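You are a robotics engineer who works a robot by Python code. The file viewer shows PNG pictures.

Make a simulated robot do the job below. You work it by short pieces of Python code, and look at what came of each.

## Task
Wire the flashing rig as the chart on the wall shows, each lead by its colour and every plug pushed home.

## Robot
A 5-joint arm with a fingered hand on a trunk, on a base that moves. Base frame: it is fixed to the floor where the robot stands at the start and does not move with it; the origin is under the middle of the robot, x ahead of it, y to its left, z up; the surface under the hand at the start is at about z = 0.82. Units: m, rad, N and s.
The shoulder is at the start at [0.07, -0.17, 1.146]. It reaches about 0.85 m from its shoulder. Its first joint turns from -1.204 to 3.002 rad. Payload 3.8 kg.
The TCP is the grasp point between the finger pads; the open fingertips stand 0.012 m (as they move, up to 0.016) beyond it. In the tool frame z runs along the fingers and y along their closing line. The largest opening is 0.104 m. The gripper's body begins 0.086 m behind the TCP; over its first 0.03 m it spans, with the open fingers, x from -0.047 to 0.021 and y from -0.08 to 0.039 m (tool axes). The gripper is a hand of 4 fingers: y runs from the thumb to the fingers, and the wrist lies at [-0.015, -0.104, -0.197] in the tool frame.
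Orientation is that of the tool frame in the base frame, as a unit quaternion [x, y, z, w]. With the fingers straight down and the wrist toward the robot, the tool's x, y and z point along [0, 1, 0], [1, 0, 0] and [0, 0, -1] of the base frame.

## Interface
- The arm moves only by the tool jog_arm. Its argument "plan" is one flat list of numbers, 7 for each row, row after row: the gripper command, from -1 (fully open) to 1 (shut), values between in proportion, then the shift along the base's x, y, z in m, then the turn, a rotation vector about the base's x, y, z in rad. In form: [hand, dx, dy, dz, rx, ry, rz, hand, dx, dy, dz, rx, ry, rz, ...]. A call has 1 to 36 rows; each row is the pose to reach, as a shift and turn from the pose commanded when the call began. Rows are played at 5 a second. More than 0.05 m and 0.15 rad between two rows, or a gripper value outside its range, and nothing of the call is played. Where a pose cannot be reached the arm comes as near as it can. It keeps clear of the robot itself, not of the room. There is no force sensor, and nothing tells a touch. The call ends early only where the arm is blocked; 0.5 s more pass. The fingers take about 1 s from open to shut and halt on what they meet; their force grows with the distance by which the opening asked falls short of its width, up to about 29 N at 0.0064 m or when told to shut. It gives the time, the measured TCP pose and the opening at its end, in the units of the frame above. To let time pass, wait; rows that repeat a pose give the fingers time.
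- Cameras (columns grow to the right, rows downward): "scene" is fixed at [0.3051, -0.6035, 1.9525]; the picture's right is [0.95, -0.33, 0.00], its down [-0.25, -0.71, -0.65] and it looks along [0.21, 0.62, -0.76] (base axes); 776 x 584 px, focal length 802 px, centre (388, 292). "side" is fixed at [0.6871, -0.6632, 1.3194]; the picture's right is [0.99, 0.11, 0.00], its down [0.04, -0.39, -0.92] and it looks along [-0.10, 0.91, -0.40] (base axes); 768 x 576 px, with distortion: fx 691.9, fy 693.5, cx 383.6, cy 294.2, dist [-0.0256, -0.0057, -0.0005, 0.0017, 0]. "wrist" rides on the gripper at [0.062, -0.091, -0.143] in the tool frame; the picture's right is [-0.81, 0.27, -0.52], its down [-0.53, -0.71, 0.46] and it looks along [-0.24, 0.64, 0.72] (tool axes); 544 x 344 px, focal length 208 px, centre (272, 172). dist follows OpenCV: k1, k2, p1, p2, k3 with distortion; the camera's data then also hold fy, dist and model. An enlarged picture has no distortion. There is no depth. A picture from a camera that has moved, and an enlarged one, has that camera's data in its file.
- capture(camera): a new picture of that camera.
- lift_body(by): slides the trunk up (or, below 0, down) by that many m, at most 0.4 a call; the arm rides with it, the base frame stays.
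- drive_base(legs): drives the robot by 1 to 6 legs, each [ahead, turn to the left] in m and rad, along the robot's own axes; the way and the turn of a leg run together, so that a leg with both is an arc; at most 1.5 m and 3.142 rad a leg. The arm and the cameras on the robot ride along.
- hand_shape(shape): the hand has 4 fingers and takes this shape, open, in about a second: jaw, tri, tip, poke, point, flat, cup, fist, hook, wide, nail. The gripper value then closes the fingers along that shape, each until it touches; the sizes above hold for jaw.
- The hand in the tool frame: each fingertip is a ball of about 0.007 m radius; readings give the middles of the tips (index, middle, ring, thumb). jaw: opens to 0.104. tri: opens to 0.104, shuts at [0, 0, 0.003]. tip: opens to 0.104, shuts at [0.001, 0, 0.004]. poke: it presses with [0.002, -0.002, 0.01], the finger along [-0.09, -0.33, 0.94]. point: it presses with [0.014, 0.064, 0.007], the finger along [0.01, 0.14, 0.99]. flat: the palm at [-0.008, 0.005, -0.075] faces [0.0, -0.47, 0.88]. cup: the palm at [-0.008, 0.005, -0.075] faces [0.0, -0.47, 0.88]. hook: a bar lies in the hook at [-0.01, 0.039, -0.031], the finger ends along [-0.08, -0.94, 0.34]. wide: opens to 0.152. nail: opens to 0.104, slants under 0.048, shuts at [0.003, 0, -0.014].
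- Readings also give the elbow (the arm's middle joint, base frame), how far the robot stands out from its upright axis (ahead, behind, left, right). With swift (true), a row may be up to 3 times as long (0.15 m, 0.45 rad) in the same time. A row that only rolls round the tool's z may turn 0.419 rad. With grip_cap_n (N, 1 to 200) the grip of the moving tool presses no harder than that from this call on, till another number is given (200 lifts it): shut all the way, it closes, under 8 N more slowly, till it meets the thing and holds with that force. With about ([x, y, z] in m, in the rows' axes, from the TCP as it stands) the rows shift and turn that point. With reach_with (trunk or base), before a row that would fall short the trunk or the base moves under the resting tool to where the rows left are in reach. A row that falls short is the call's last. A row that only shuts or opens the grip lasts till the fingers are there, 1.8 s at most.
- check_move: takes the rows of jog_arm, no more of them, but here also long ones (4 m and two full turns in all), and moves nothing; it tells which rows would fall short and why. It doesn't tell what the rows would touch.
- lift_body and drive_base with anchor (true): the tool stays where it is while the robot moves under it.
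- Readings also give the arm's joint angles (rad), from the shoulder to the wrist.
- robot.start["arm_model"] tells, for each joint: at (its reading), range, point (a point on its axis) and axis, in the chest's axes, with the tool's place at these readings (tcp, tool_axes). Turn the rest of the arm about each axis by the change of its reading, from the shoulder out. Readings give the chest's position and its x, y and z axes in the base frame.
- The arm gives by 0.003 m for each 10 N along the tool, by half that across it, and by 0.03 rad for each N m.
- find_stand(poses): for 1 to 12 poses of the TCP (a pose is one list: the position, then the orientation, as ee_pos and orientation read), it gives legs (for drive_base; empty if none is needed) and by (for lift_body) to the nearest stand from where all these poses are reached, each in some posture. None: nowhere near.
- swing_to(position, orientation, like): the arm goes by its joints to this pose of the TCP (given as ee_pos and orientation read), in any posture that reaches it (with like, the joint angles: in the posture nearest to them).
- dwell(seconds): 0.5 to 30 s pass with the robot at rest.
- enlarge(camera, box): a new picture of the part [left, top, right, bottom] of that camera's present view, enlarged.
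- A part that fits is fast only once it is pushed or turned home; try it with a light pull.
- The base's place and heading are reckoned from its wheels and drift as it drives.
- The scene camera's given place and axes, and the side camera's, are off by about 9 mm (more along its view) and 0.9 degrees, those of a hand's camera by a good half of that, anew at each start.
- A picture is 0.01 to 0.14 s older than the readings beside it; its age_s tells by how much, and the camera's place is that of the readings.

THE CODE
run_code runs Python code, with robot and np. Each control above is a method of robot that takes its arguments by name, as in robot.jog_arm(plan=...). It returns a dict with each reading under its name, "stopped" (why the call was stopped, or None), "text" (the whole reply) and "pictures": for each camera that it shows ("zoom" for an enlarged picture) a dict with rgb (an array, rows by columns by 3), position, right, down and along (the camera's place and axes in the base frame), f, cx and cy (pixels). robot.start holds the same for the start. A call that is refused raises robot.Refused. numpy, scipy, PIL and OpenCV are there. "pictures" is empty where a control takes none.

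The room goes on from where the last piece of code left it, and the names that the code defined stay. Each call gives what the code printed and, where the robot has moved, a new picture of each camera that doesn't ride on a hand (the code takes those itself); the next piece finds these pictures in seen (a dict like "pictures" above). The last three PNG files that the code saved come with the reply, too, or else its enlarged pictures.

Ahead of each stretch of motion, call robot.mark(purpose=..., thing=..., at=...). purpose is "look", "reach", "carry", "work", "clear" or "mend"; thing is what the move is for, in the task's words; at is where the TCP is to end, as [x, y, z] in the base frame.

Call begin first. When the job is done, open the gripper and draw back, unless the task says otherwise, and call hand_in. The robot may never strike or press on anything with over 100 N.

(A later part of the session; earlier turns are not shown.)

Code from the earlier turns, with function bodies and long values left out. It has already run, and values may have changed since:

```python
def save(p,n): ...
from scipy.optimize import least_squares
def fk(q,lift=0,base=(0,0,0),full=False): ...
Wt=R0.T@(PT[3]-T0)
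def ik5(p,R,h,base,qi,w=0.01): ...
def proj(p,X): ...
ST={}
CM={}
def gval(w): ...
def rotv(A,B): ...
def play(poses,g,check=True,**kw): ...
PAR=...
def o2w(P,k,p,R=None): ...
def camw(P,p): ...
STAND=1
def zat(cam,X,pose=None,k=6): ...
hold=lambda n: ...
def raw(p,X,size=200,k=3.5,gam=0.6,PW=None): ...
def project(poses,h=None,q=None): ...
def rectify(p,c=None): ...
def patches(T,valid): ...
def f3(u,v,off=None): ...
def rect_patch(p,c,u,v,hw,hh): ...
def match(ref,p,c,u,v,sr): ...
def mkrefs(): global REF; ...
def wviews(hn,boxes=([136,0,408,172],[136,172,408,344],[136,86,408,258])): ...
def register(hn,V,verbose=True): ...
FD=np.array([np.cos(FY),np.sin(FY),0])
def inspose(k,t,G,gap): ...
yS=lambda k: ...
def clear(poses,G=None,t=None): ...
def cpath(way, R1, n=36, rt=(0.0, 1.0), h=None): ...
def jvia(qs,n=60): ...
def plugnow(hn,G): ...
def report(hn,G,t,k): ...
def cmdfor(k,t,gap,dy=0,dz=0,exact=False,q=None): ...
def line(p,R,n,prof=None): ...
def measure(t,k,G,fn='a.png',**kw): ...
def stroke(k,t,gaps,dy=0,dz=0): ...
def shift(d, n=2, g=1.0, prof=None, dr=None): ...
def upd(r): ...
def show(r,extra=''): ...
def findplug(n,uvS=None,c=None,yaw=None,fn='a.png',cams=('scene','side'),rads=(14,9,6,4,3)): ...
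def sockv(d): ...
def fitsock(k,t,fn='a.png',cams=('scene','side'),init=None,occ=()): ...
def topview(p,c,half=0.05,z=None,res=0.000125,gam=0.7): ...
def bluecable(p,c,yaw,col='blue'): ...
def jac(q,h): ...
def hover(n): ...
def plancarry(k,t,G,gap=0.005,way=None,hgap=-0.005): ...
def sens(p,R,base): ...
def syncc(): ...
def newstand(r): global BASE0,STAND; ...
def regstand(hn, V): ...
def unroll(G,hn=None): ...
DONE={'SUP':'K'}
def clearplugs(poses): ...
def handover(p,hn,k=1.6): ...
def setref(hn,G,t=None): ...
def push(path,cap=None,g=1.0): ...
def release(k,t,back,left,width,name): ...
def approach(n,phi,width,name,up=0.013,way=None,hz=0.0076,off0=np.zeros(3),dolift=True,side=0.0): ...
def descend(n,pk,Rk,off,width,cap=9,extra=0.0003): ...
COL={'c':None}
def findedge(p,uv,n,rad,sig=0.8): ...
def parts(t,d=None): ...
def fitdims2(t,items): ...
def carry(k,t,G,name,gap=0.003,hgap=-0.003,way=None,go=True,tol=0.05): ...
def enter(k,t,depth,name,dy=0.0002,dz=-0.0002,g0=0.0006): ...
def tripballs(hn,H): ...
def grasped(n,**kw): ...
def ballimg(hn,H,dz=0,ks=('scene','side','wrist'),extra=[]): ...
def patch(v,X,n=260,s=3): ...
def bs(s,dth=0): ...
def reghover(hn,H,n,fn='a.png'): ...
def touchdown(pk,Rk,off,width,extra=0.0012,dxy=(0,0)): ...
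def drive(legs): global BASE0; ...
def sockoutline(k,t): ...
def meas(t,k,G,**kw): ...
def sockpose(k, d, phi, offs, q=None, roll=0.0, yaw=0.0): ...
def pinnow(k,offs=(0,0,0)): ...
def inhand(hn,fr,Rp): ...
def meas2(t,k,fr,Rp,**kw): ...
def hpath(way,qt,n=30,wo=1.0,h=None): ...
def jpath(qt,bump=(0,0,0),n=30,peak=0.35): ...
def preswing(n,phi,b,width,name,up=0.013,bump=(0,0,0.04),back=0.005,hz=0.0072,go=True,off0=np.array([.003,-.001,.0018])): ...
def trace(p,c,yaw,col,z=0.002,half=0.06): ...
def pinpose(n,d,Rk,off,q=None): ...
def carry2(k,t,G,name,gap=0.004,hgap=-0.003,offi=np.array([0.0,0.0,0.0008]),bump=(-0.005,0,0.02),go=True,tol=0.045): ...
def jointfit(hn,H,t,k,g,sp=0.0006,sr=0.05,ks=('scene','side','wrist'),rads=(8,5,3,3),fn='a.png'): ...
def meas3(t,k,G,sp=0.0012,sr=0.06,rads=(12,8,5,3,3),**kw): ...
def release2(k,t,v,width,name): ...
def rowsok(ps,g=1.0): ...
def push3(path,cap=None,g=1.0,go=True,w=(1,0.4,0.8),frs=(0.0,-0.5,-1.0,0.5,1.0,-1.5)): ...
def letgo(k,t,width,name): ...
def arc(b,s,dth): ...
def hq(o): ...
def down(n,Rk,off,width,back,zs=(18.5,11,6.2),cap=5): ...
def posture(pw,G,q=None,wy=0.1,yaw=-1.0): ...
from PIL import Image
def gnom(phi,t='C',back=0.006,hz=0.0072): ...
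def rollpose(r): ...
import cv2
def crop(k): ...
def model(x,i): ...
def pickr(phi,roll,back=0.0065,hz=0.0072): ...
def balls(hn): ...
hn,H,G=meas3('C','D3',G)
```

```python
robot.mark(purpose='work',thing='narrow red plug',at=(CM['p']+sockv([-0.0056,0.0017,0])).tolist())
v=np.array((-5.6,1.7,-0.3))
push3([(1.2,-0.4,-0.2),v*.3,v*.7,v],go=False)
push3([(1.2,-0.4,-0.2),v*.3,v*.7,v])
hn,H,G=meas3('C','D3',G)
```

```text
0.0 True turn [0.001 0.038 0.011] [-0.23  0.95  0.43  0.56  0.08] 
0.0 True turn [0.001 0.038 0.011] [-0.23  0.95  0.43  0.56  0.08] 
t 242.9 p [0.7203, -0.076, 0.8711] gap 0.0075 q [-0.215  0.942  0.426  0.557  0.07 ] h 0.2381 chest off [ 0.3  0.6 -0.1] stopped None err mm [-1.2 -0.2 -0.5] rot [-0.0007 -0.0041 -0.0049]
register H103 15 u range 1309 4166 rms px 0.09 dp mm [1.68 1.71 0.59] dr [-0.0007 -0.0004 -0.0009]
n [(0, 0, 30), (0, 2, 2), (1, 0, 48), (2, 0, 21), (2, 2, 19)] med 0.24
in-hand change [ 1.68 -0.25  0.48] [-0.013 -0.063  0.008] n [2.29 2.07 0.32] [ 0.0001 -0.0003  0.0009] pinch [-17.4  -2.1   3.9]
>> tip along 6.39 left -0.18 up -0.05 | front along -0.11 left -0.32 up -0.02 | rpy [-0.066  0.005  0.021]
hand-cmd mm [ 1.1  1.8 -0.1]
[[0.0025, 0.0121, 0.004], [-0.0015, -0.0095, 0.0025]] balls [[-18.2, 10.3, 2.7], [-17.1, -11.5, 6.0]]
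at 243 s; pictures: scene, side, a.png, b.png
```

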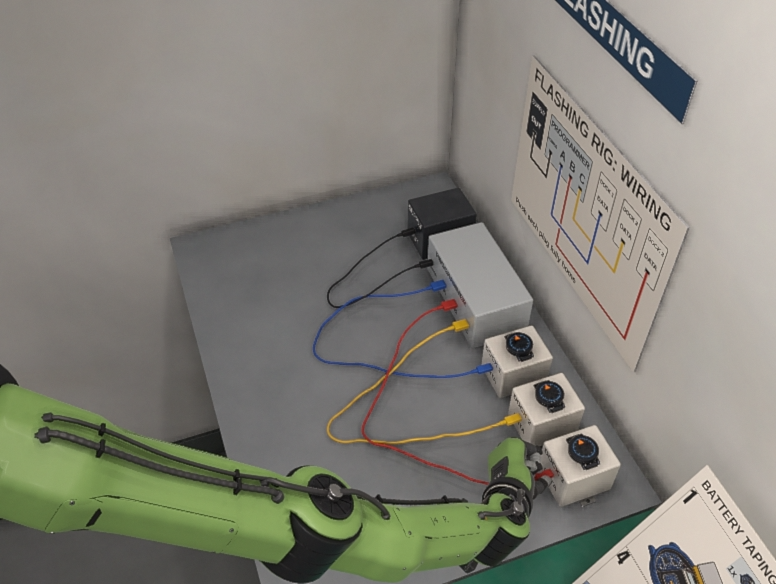

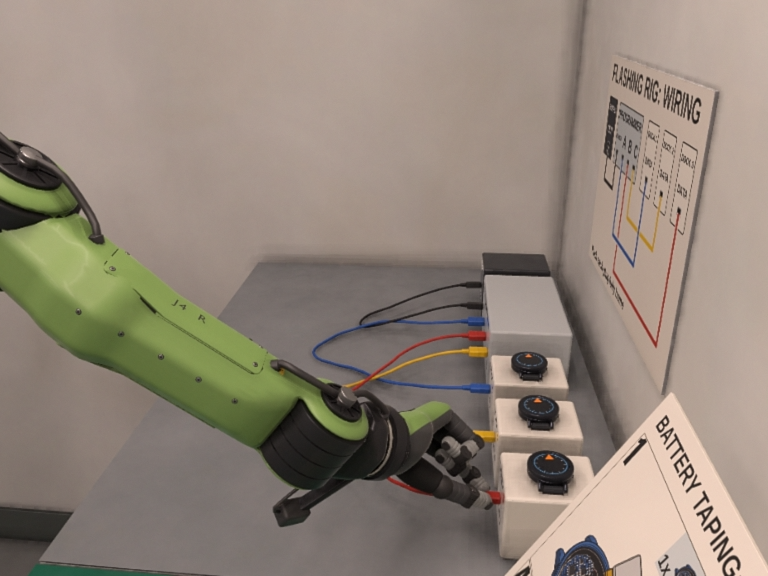

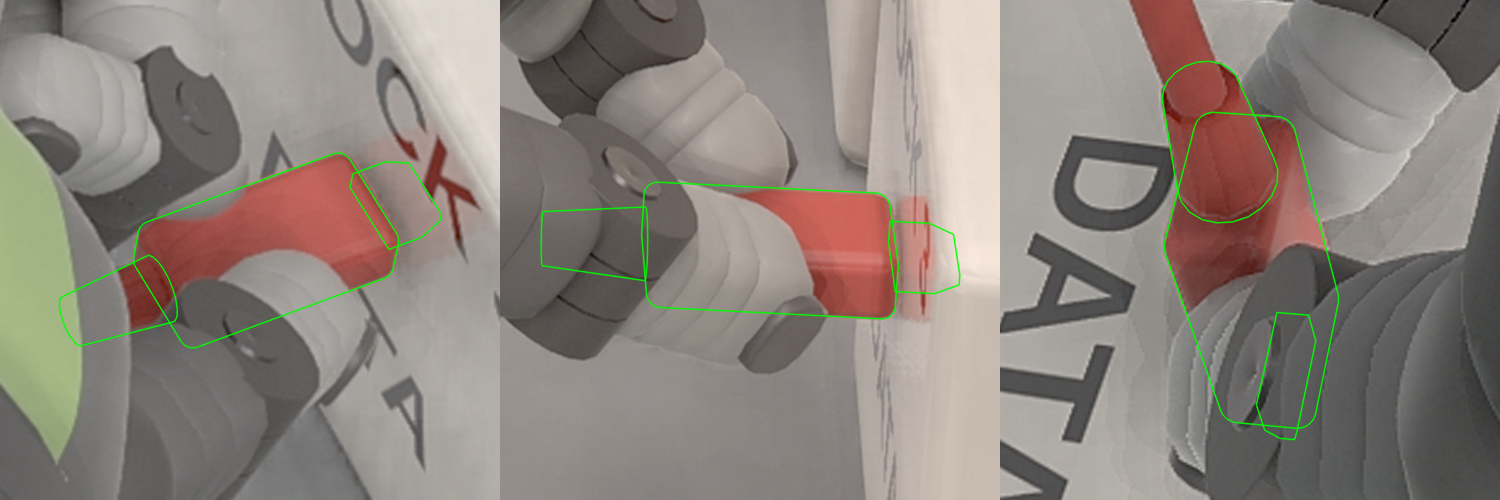

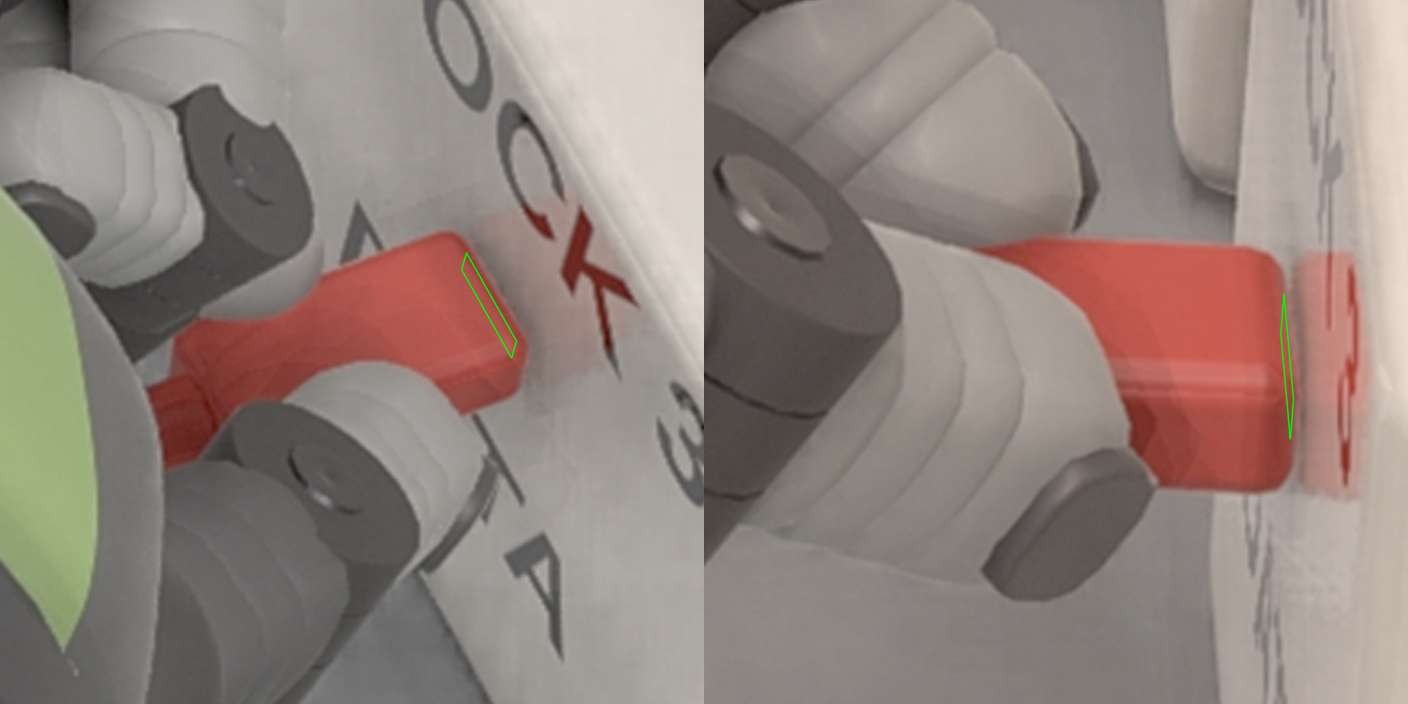

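```python
rel=[[-0.0005,0,0.003],[-0.003,0,0.011],[-0.008,0,0.022],[-0.018,0.001,0.038],[-0.033,0.003,0.057],[-0.052,0.006,0.077],[-0.072,0.009,0.095],[-0.09,0.012,0.11],[-0.103,0.014,0.12],[-0.11,0.015,0.125]]
ps=hold(1);q=ST['q'];R_=CM['R']
for d in rel:
    p_=CM['p']+sockv(d);q,e,er=ik5(p_,R_,ST['h'],ST['base'],q);R2=fk(q,ST['h'],ST['base'])[1];print(q.round(2),np.abs(e).max().round(4),np.linalg.norm(rotv(R2,R_)).round(3));R_=R2;ps.append((p_,R_))
gs=[gval(0.026)]*4+list(np.linspace(gval(0.026),-1,len(ps)-3)[1:])
print(len(gs),len(ps),rowsok(ps,gs),clear(ps),clearplugs(ps))
```

```text
[-0.22  0.95  0.43  0.56  0.08] 0.0 0.001
[-0.29  0.98  0.49  0.56  0.14] 0.0 0.04
[-0.38  1.02  0.57  0.57  0.22] 0.0 0.06
[-0.5   1.09  0.65  0.61  0.33] 0.0 0.098
[-0.61  1.17  0.69  0.72  0.44] 0.0001 0.131
[-0.68  1.23  0.69  0.89  0.53] 0.0001 0.147
[-0.72  1.27  0.67  1.05  0.58] 0.0001 0.135
[-0.75  1.29  0.65  1.18  0.62] 0.0 0.112
[-0.76  1.3   0.64  1.26  0.64] 0.0 0.076
[-0.76  1.31  0.64  1.31  0.65] 0.0 0.039
11 11 (True, 'every row is in reach\nfingertips at the last pose, as now bent (base frame): [[0.603, -0.055, 0.996], [0.61, -') ((np.float64(0.0099), 0, 1, 4), (np.float64(0.0414), 0, 1)) (0.0682, 0, 7, 'D2')
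at 243 s; pictures: scene, side
```

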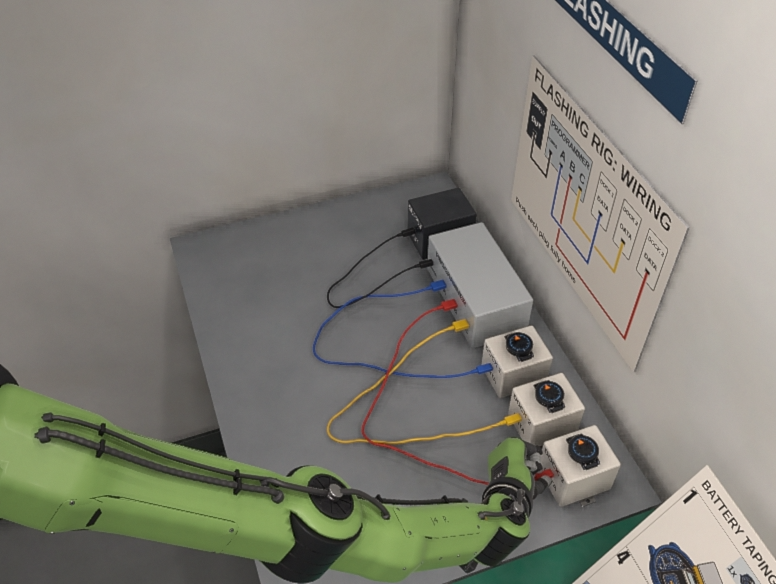

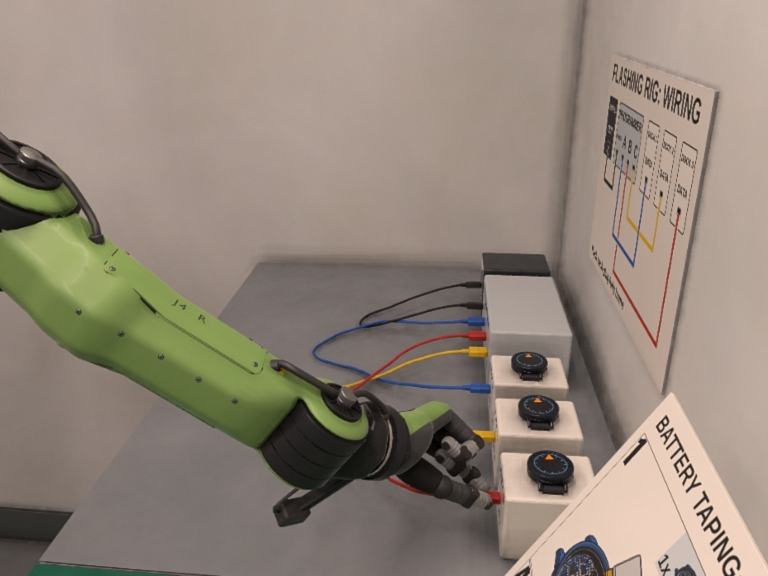

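```python
def retreat(end,qT=None):
    ps=hold(1)+project([(CM['p']+sockv(d),CM['R']) for d in rel[:3]]);qa=project.q
    f=lambda x:np.r_[(fk(x,ST['h'],ST['base'])[0]-(CM['p']+sockv(end)))*300,(x-qa)*[1,1,1,1,1],1.5*rotv(fk(x,ST['h'],ST['base'])[1],ps[-1][1])]
    qt=least_squares(f,qa).x;nn=int(np.ceil(np.linalg.norm(rotv(fk(qt,ST['h'],ST['base'])[1],ps[-1][1]))/0.09));nn=max(nn,6)
    s=np.cumsum(np.r_[0.75,np.ones(nn-3),0.75,0.35]);s/=s[-1]
    for t in s: ps.append(fk(qa+(qt-qa)*t,ST['h'],ST['base']))
    print(end,qt.round(2),'turn',np.linalg.norm(rotv(ps[-1][1],CM['R'])).round(2),len(ps),clear(ps),clearplugs(ps))
    return ps
for end in ([-0.09,0.015,0.11],[-0.08,0.06,0.11],[-0.08,0.1,0.11]):
    ps=retreat(end)
    print(np.array([np.r_[o2w(PAR,STAND,p),o2w(PAR,STAND,p+R@Wt),o2w(PAR,STAND,p+R@np.array([0.062,-0.091,-0.143]))] for p,R in ps])[[0,3,5,7,-1]].round(3))
```

```text
[-0.09, 0.015, 0.11] [-0.65  1.23  0.58  1.26  0.46] turn 0.71 11 ((np.float64(0.0099), 0, 1, 4), (np.float64(0.0414), 0, 1)) (0.0682, 0, 7, 'D2')
[[ 0.725 -0.097  0.872  0.586 -0.208  1.007  0.577 -0.191  0.914]
 [ 0.717 -0.097  0.894  0.596 -0.216  1.04   0.579 -0.201  0.947]
 [ 0.701 -0.09   0.92   0.61  -0.233  1.065  0.584 -0.216  0.975]
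 [ 0.672 -0.084  0.95   0.624 -0.247  1.096  0.587 -0.231  1.01 ]
 [ 0.634 -0.084  0.981  0.639 -0.254  1.127  0.587 -0.245  1.048]]
[-0.08, 0.06, 0.11] [-0.62  1.25  0.69  1.1   0.47] turn 0.67 11 ((np.float64(0.0099), 0, 1, 4), (np.float64(0.0414), 0, 1)) (0.0682, 0, 7, 'D2')
[[ 0.725 -0.097  0.872  0.586 -0.208  1.007  0.577 -0.191  0.914]
 [ 0.717 -0.097  0.894  0.596 -0.216  1.04   0.579 -0.201  0.947]
 [ 0.704 -0.076  0.923  0.61  -0.22   1.067  0.586 -0.202  0.976]
 [ 0.679 -0.055  0.953  0.625 -0.218  1.096  0.589 -0.201  1.01 ]
 [ 0.643 -0.039  0.981  0.637 -0.211  1.125  0.588 -0.199  1.044]]
[-0.08, 0.1, 0.11] [-0.58  1.25  0.8   0.96  0.47] turn 0.65 11 ((np.float64(0.0099), 0, 1, 4), (np.float64(0.0414), 0, 1)) (0.0682, 0, 7, 'D2')
[[ 0.725 -0.097  0.872  0.586 -0.208  1.007  0.577 -0.191  0.914]
 [ 0.717 -0.097  0.894  0.596 -0.216  1.04   0.579 -0.201  0.947]
 [ 0.705 -0.064  0.924  0.61  -0.207  1.067  0.586 -0.189  0.976]
 [ 0.68  -0.029  0.954  0.621 -0.193  1.095  0.588 -0.174  1.008]
 [ 0.642  0.001  0.981  0.629 -0.173  1.122  0.583 -0.159  1.04 ]]
at 243 s; pictures: none, as the robot has not moved
```

```python
ps=retreat([-0.085,0.06,0.11])
gs=[gval(0.026)]*4+list(np.linspace(gval(0.026),-1,len(ps)-3)[1:])
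ok=rowsok(ps,gs);print(ok);assert ok[0]
robot.mark(purpose='clear',thing='narrow red plug',at=ps[-1][0].tolist())
play(ps,gs);DONE['D3']='C'
print(DONE)
tiles=[]
for k,col in [('SUP',None),('PWR',None),('A','blu'),('B','red'),('C','yel'),('D1','blu'),('D2','yel'),('D3','red')]:
    COL['c']=col
    try:
        x,ims,V=fitsock(k,DONE[k],fn=None,cams=('scene','side'));tiles.append([np.array(Image.fromarray(np.asarray(i).astype(np.uint8)).resize((400,400))) for i in ims])
    except Exception as e: print(k,e)
save(np.vstack([np.hstack([t[0] for t in tiles[:4]]),np.hstack([t[1] for t in tiles[:4]])]),'a.png')
save(np.vstack([np.hstack([t[0] for t in tiles[4:]]),np.hstack([t[1] for t in tiles[4:]])]),'b.png')
```

```text
[-0.085, 0.06, 0.11] [-0.62  1.25  0.7   1.12  0.47] turn 0.69 11 ((np.float64(0.0099), 0, 1, 4), (np.float64(0.0414), 0, 1)) (0.0682, 0, 7, 'D2')
(True, 'every row is in reach\nfingertips at the last pose, as now bent (base frame): [[0.627, -0.009, 0.98], [0.621, -')
t 246.5 p [0.6335, -0.0195, 0.9796] gap 0.0953 q [-0.621  1.248  0.705  1.108  0.471] h 0.2381 chest off [-0.2  0.3  0. ] stopped None err mm [-0.1  0.7 -1.9] rot [-0.004  -0.0021  0.0016]
{'SUP': 'K', 'PWR': 'K', 'A': 'A', 'D1': 'C', 'C': 'A', 'D2': 'C', 'B': 'A', 'D3': 'C'}
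SUP front (along,left,up) mm [-0.44  1.08 -1.39] rpy [-0.319 -0.031  0.017]
PWR front (along,left,up) mm [-0.3   0.35 -0.21] rpy [-0.147  0.017 -0.007]
A front (along,left,up) mm [-0.07  0.12 -0.35] rpy [-0.023 -0.028 -0.012]
B front (along,left,up) mm [ 0.08 -0.11 -0.17] rpy [ 0.009 -0.002  0.001]
C front (along,left,up) mm [ 0.04 -0.13 -0.11] rpy [-0.012 -0.004  0.001]
D1 front (along,left,up) mm [-0.28  0.23 -0.14] rpy [-0.007 -0.02  -0.047]
D2 front (along,left,up) mm [ 0.24  3.56 -2.54] rpy [-0.018  0.007  0.021]
D3 front (along,left,up) mm [-0.04 -0.07 -0.2 ] rpy [-0.072  0.004  0.014]
at 247 s; pictures: scene, side, a.png, b.png
```

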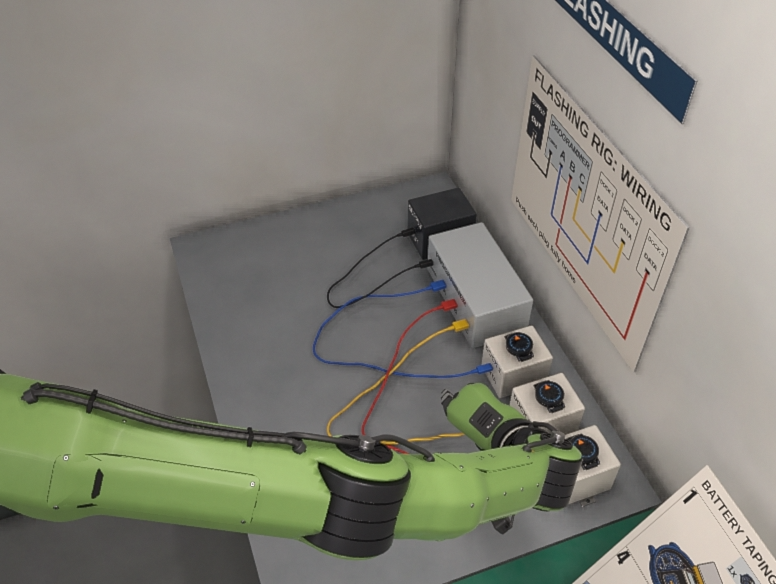

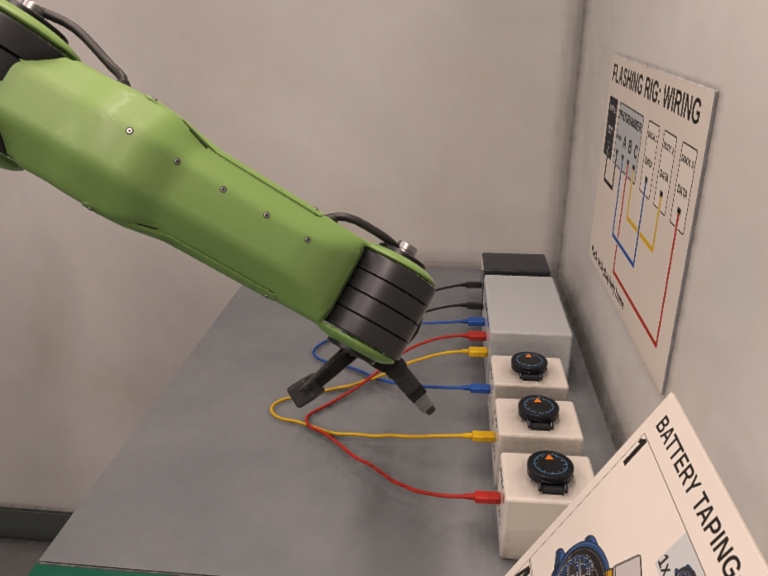

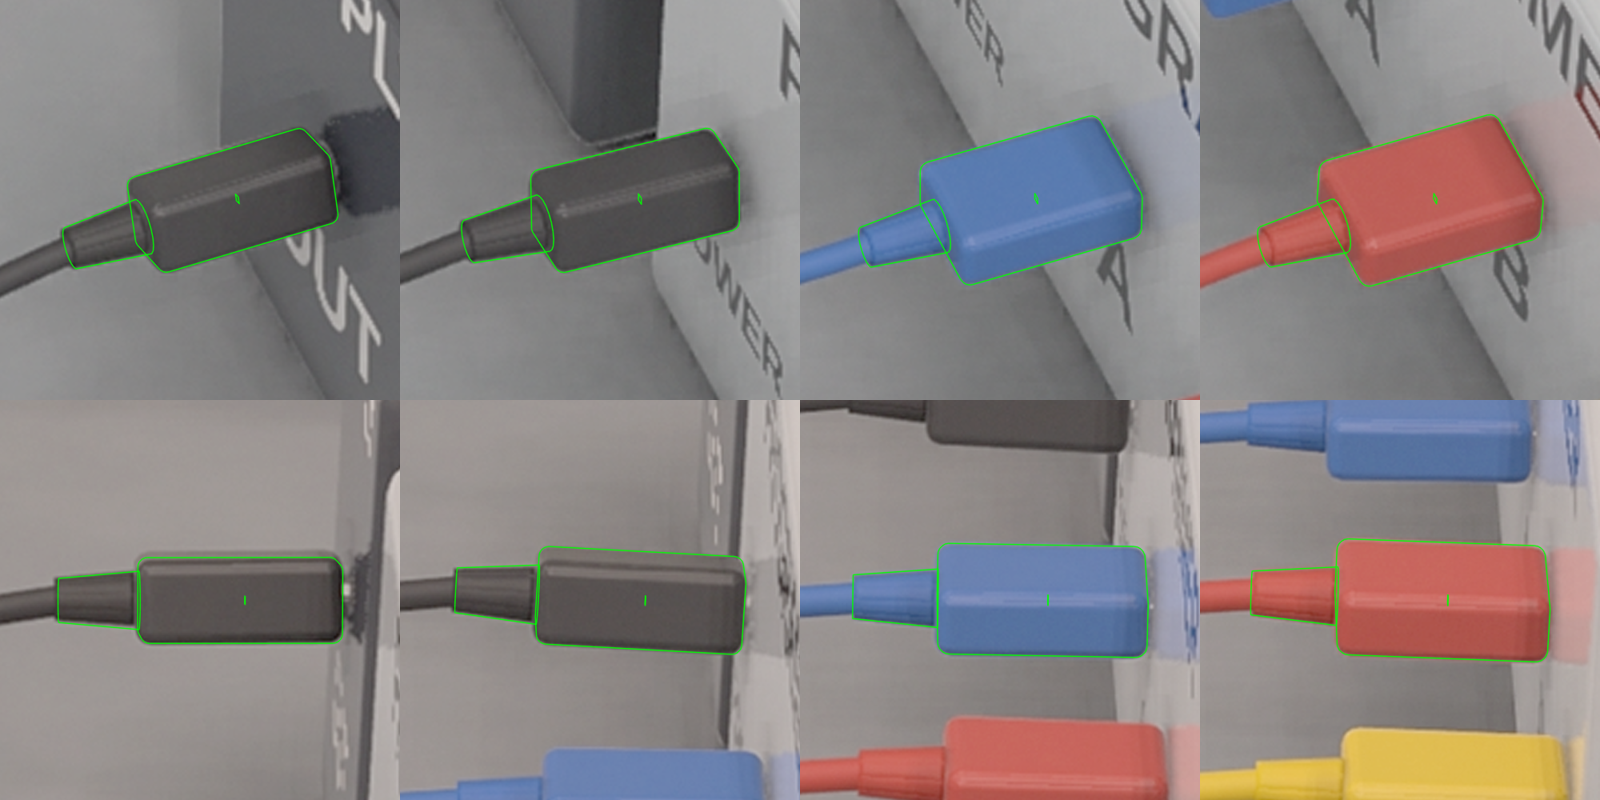

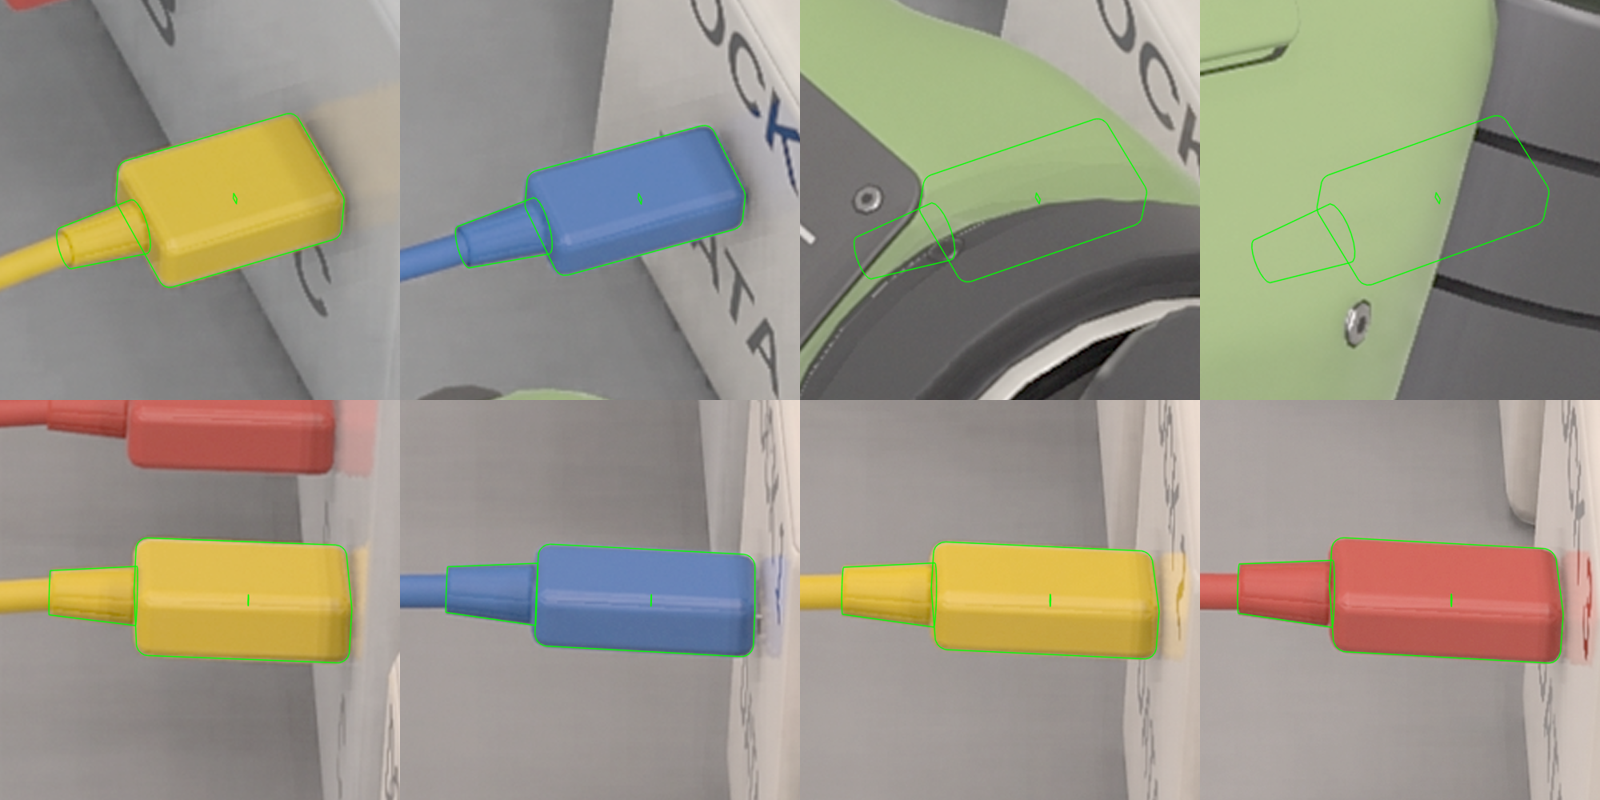

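```python
tiles=[]
for k,col in [('SUP',None),('PWR',None),('A','blu'),('B','red'),('C','yel'),('D1','blu'),('D2','yel'),('D3','red')]:
    COL['c']=col
    x,ims,V=fitsock(k,DONE[k],fn=None,cams=('side',))
    v=V[0];c=camw(PAR,v);uv=proj(c,PAR['X'+k])[0];sc=np.linalg.norm(proj(c,PAR['X'+k]+0.001*FD)[0]-uv)
    half=int(round(9*sc));u_,v_=int(round(uv[0])),int(round(uv[1]))
    im=v['rgb'][v_-half:v_+half,u_-half:u_+half];im=(255*(im/255.)**0.7).astype(np.uint8)
    im=np.ascontiguousarray(np.array(Image.fromarray(im).resize((400,400),Image.BICUBIC)));cv2.putText(im,k,(5,25),0,0.8,(255,255,0),2)
    cv2.line(im,(10,385),(10+int(400/(2*half)*sc),385),(0,255,0),2);tiles.append(im)
save(np.vstack([np.hstack(tiles[:4]),np.hstack(tiles[4:])]),'a.png')
```

```text
SUP front (along,left,up) mm [-0.46 -0.04 -0.97] rpy [-0.33  -0.035 -0.002]
PWR front (along,left,up) mm [-0.41 -0.02 -0.02] rpy [-0.147  0.025  0.022]
A front (along,left,up) mm [-0.15 -0.03 -0.27] rpy [-0.019 -0.024 -0.   ]
B front (along,left,up) mm [-0.   -0.05 -0.22] rpy [0.01  0.003 0.01 ]
C front (along,left,up) mm [-0.04 -0.03 -0.16] rpy [-0.011  0.     0.009]
D1 front (along,left,up) mm [-0.36  0.03 -0.01] rpy [-0.006 -0.006 -0.023]
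D2 front (along,left,up) mm [-0.02 -0.02 -0.09] rpy [-0.031  0.     0.011]
D3 front (along,left,up) mm [-0.04 -0.07 -0.19] rpy [-0.071  0.004  0.013]
at 247 s; pictures: a.png
```

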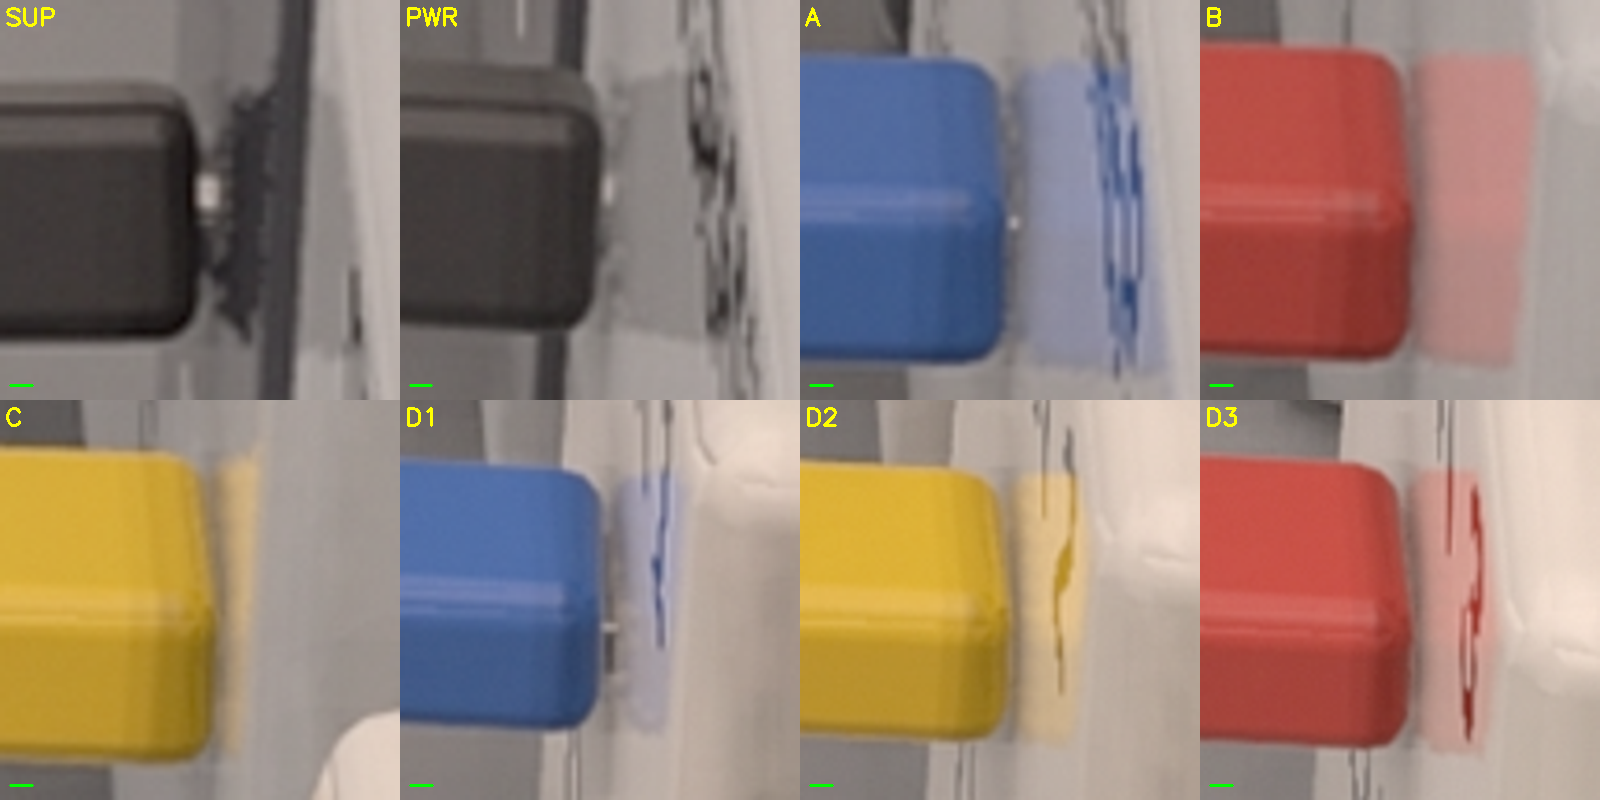

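```python
for k,col,hw,hh in [('SUP',None,4.0,4.0),('PWR',None,4.0,4.0),('A','blu',7.0,2.85),('D1','blu',4.95,2.4),('B','red',7.0,2.85),('C','yel',7.0,2.85)]:
    COL['c']=col;X=[]
    import io,contextlib
    for i in range(3):
        with contextlib.redirect_stdout(io.StringIO()): x,ims,V=fitsock(k,DONE[k],fn=None,cams=('scene','side'))
        X.append(x)
    x=np.mean(X,0);print(k,'centre gap %.2f'%(-x[0]*1e3),'pitch %.3f yaw %.3f'%(x[4],x[5]),'nearest corner gap %.2f'%(-x[0]*1e3-abs(x[5])*hw-abs(x[4])*hh),'sd',np.std(X,0)[[0,4,5]].round(4))
COL['c']='blu'
V=[zat(c,PAR['XD1']-0.012*FD) for c in('scene','side')]
save(np.hstack([raw(v,PAR['XD1']-0.010*FD,220,3.2,PW=[sockoutline('D1','C')]) for v in V]),'a.png')
import os;print(len(os.listdir('.')),sorted(os.listdir('.'))[:20])
```

```text
SUP centre gap 0.44 pitch -0.032 yaw 0.016 nearest corner gap 0.25 sd [0.     0.0003 0.0007]
PWR centre gap 0.31 pitch 0.018 yaw -0.007 nearest corner gap 0.22 sd [0.     0.0002 0.0003]
A centre gap 0.07 pitch -0.028 yaw -0.012 nearest corner gap -0.09 sd [0.     0.0002 0.0002]
D1 centre gap 0.27 pitch -0.019 yaw -0.047 nearest corner gap -0.01 sd [0.     0.0002 0.0002]
B centre gap -0.09 pitch -0.003 yaw 0.000 nearest corner gap -0.10 sd [0.     0.0001 0.0002]
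C centre gap -0.04 pitch -0.004 yaw 0.000 nearest corner gap -0.06 sd [0.     0.0002 0.0003]
10 ['.link', '.mark', '.new', '.shown', 'a.png', 'b.png', 'c.png', 'now.json', 'pics', 'printed.txt']
at 247 s; pictures: a.png
```

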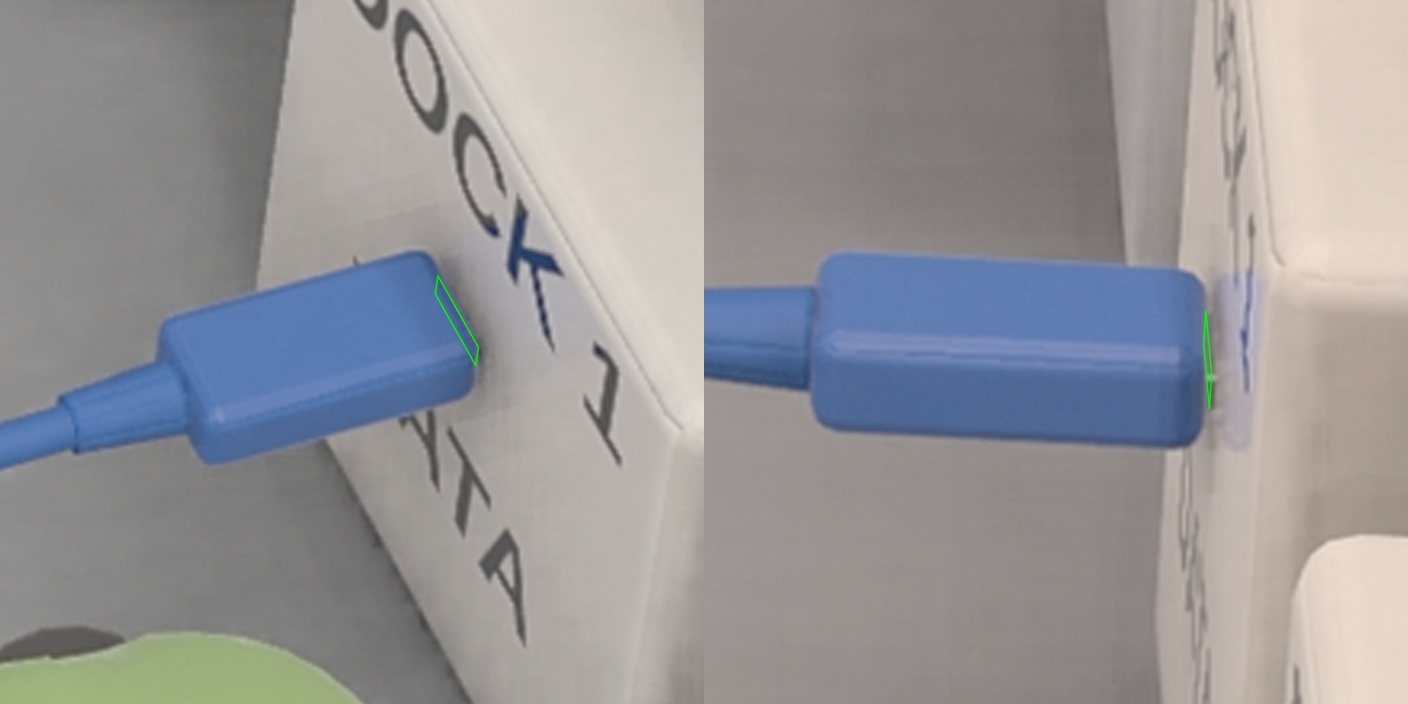

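Request:
hand_in()

```text
Handed in.
```

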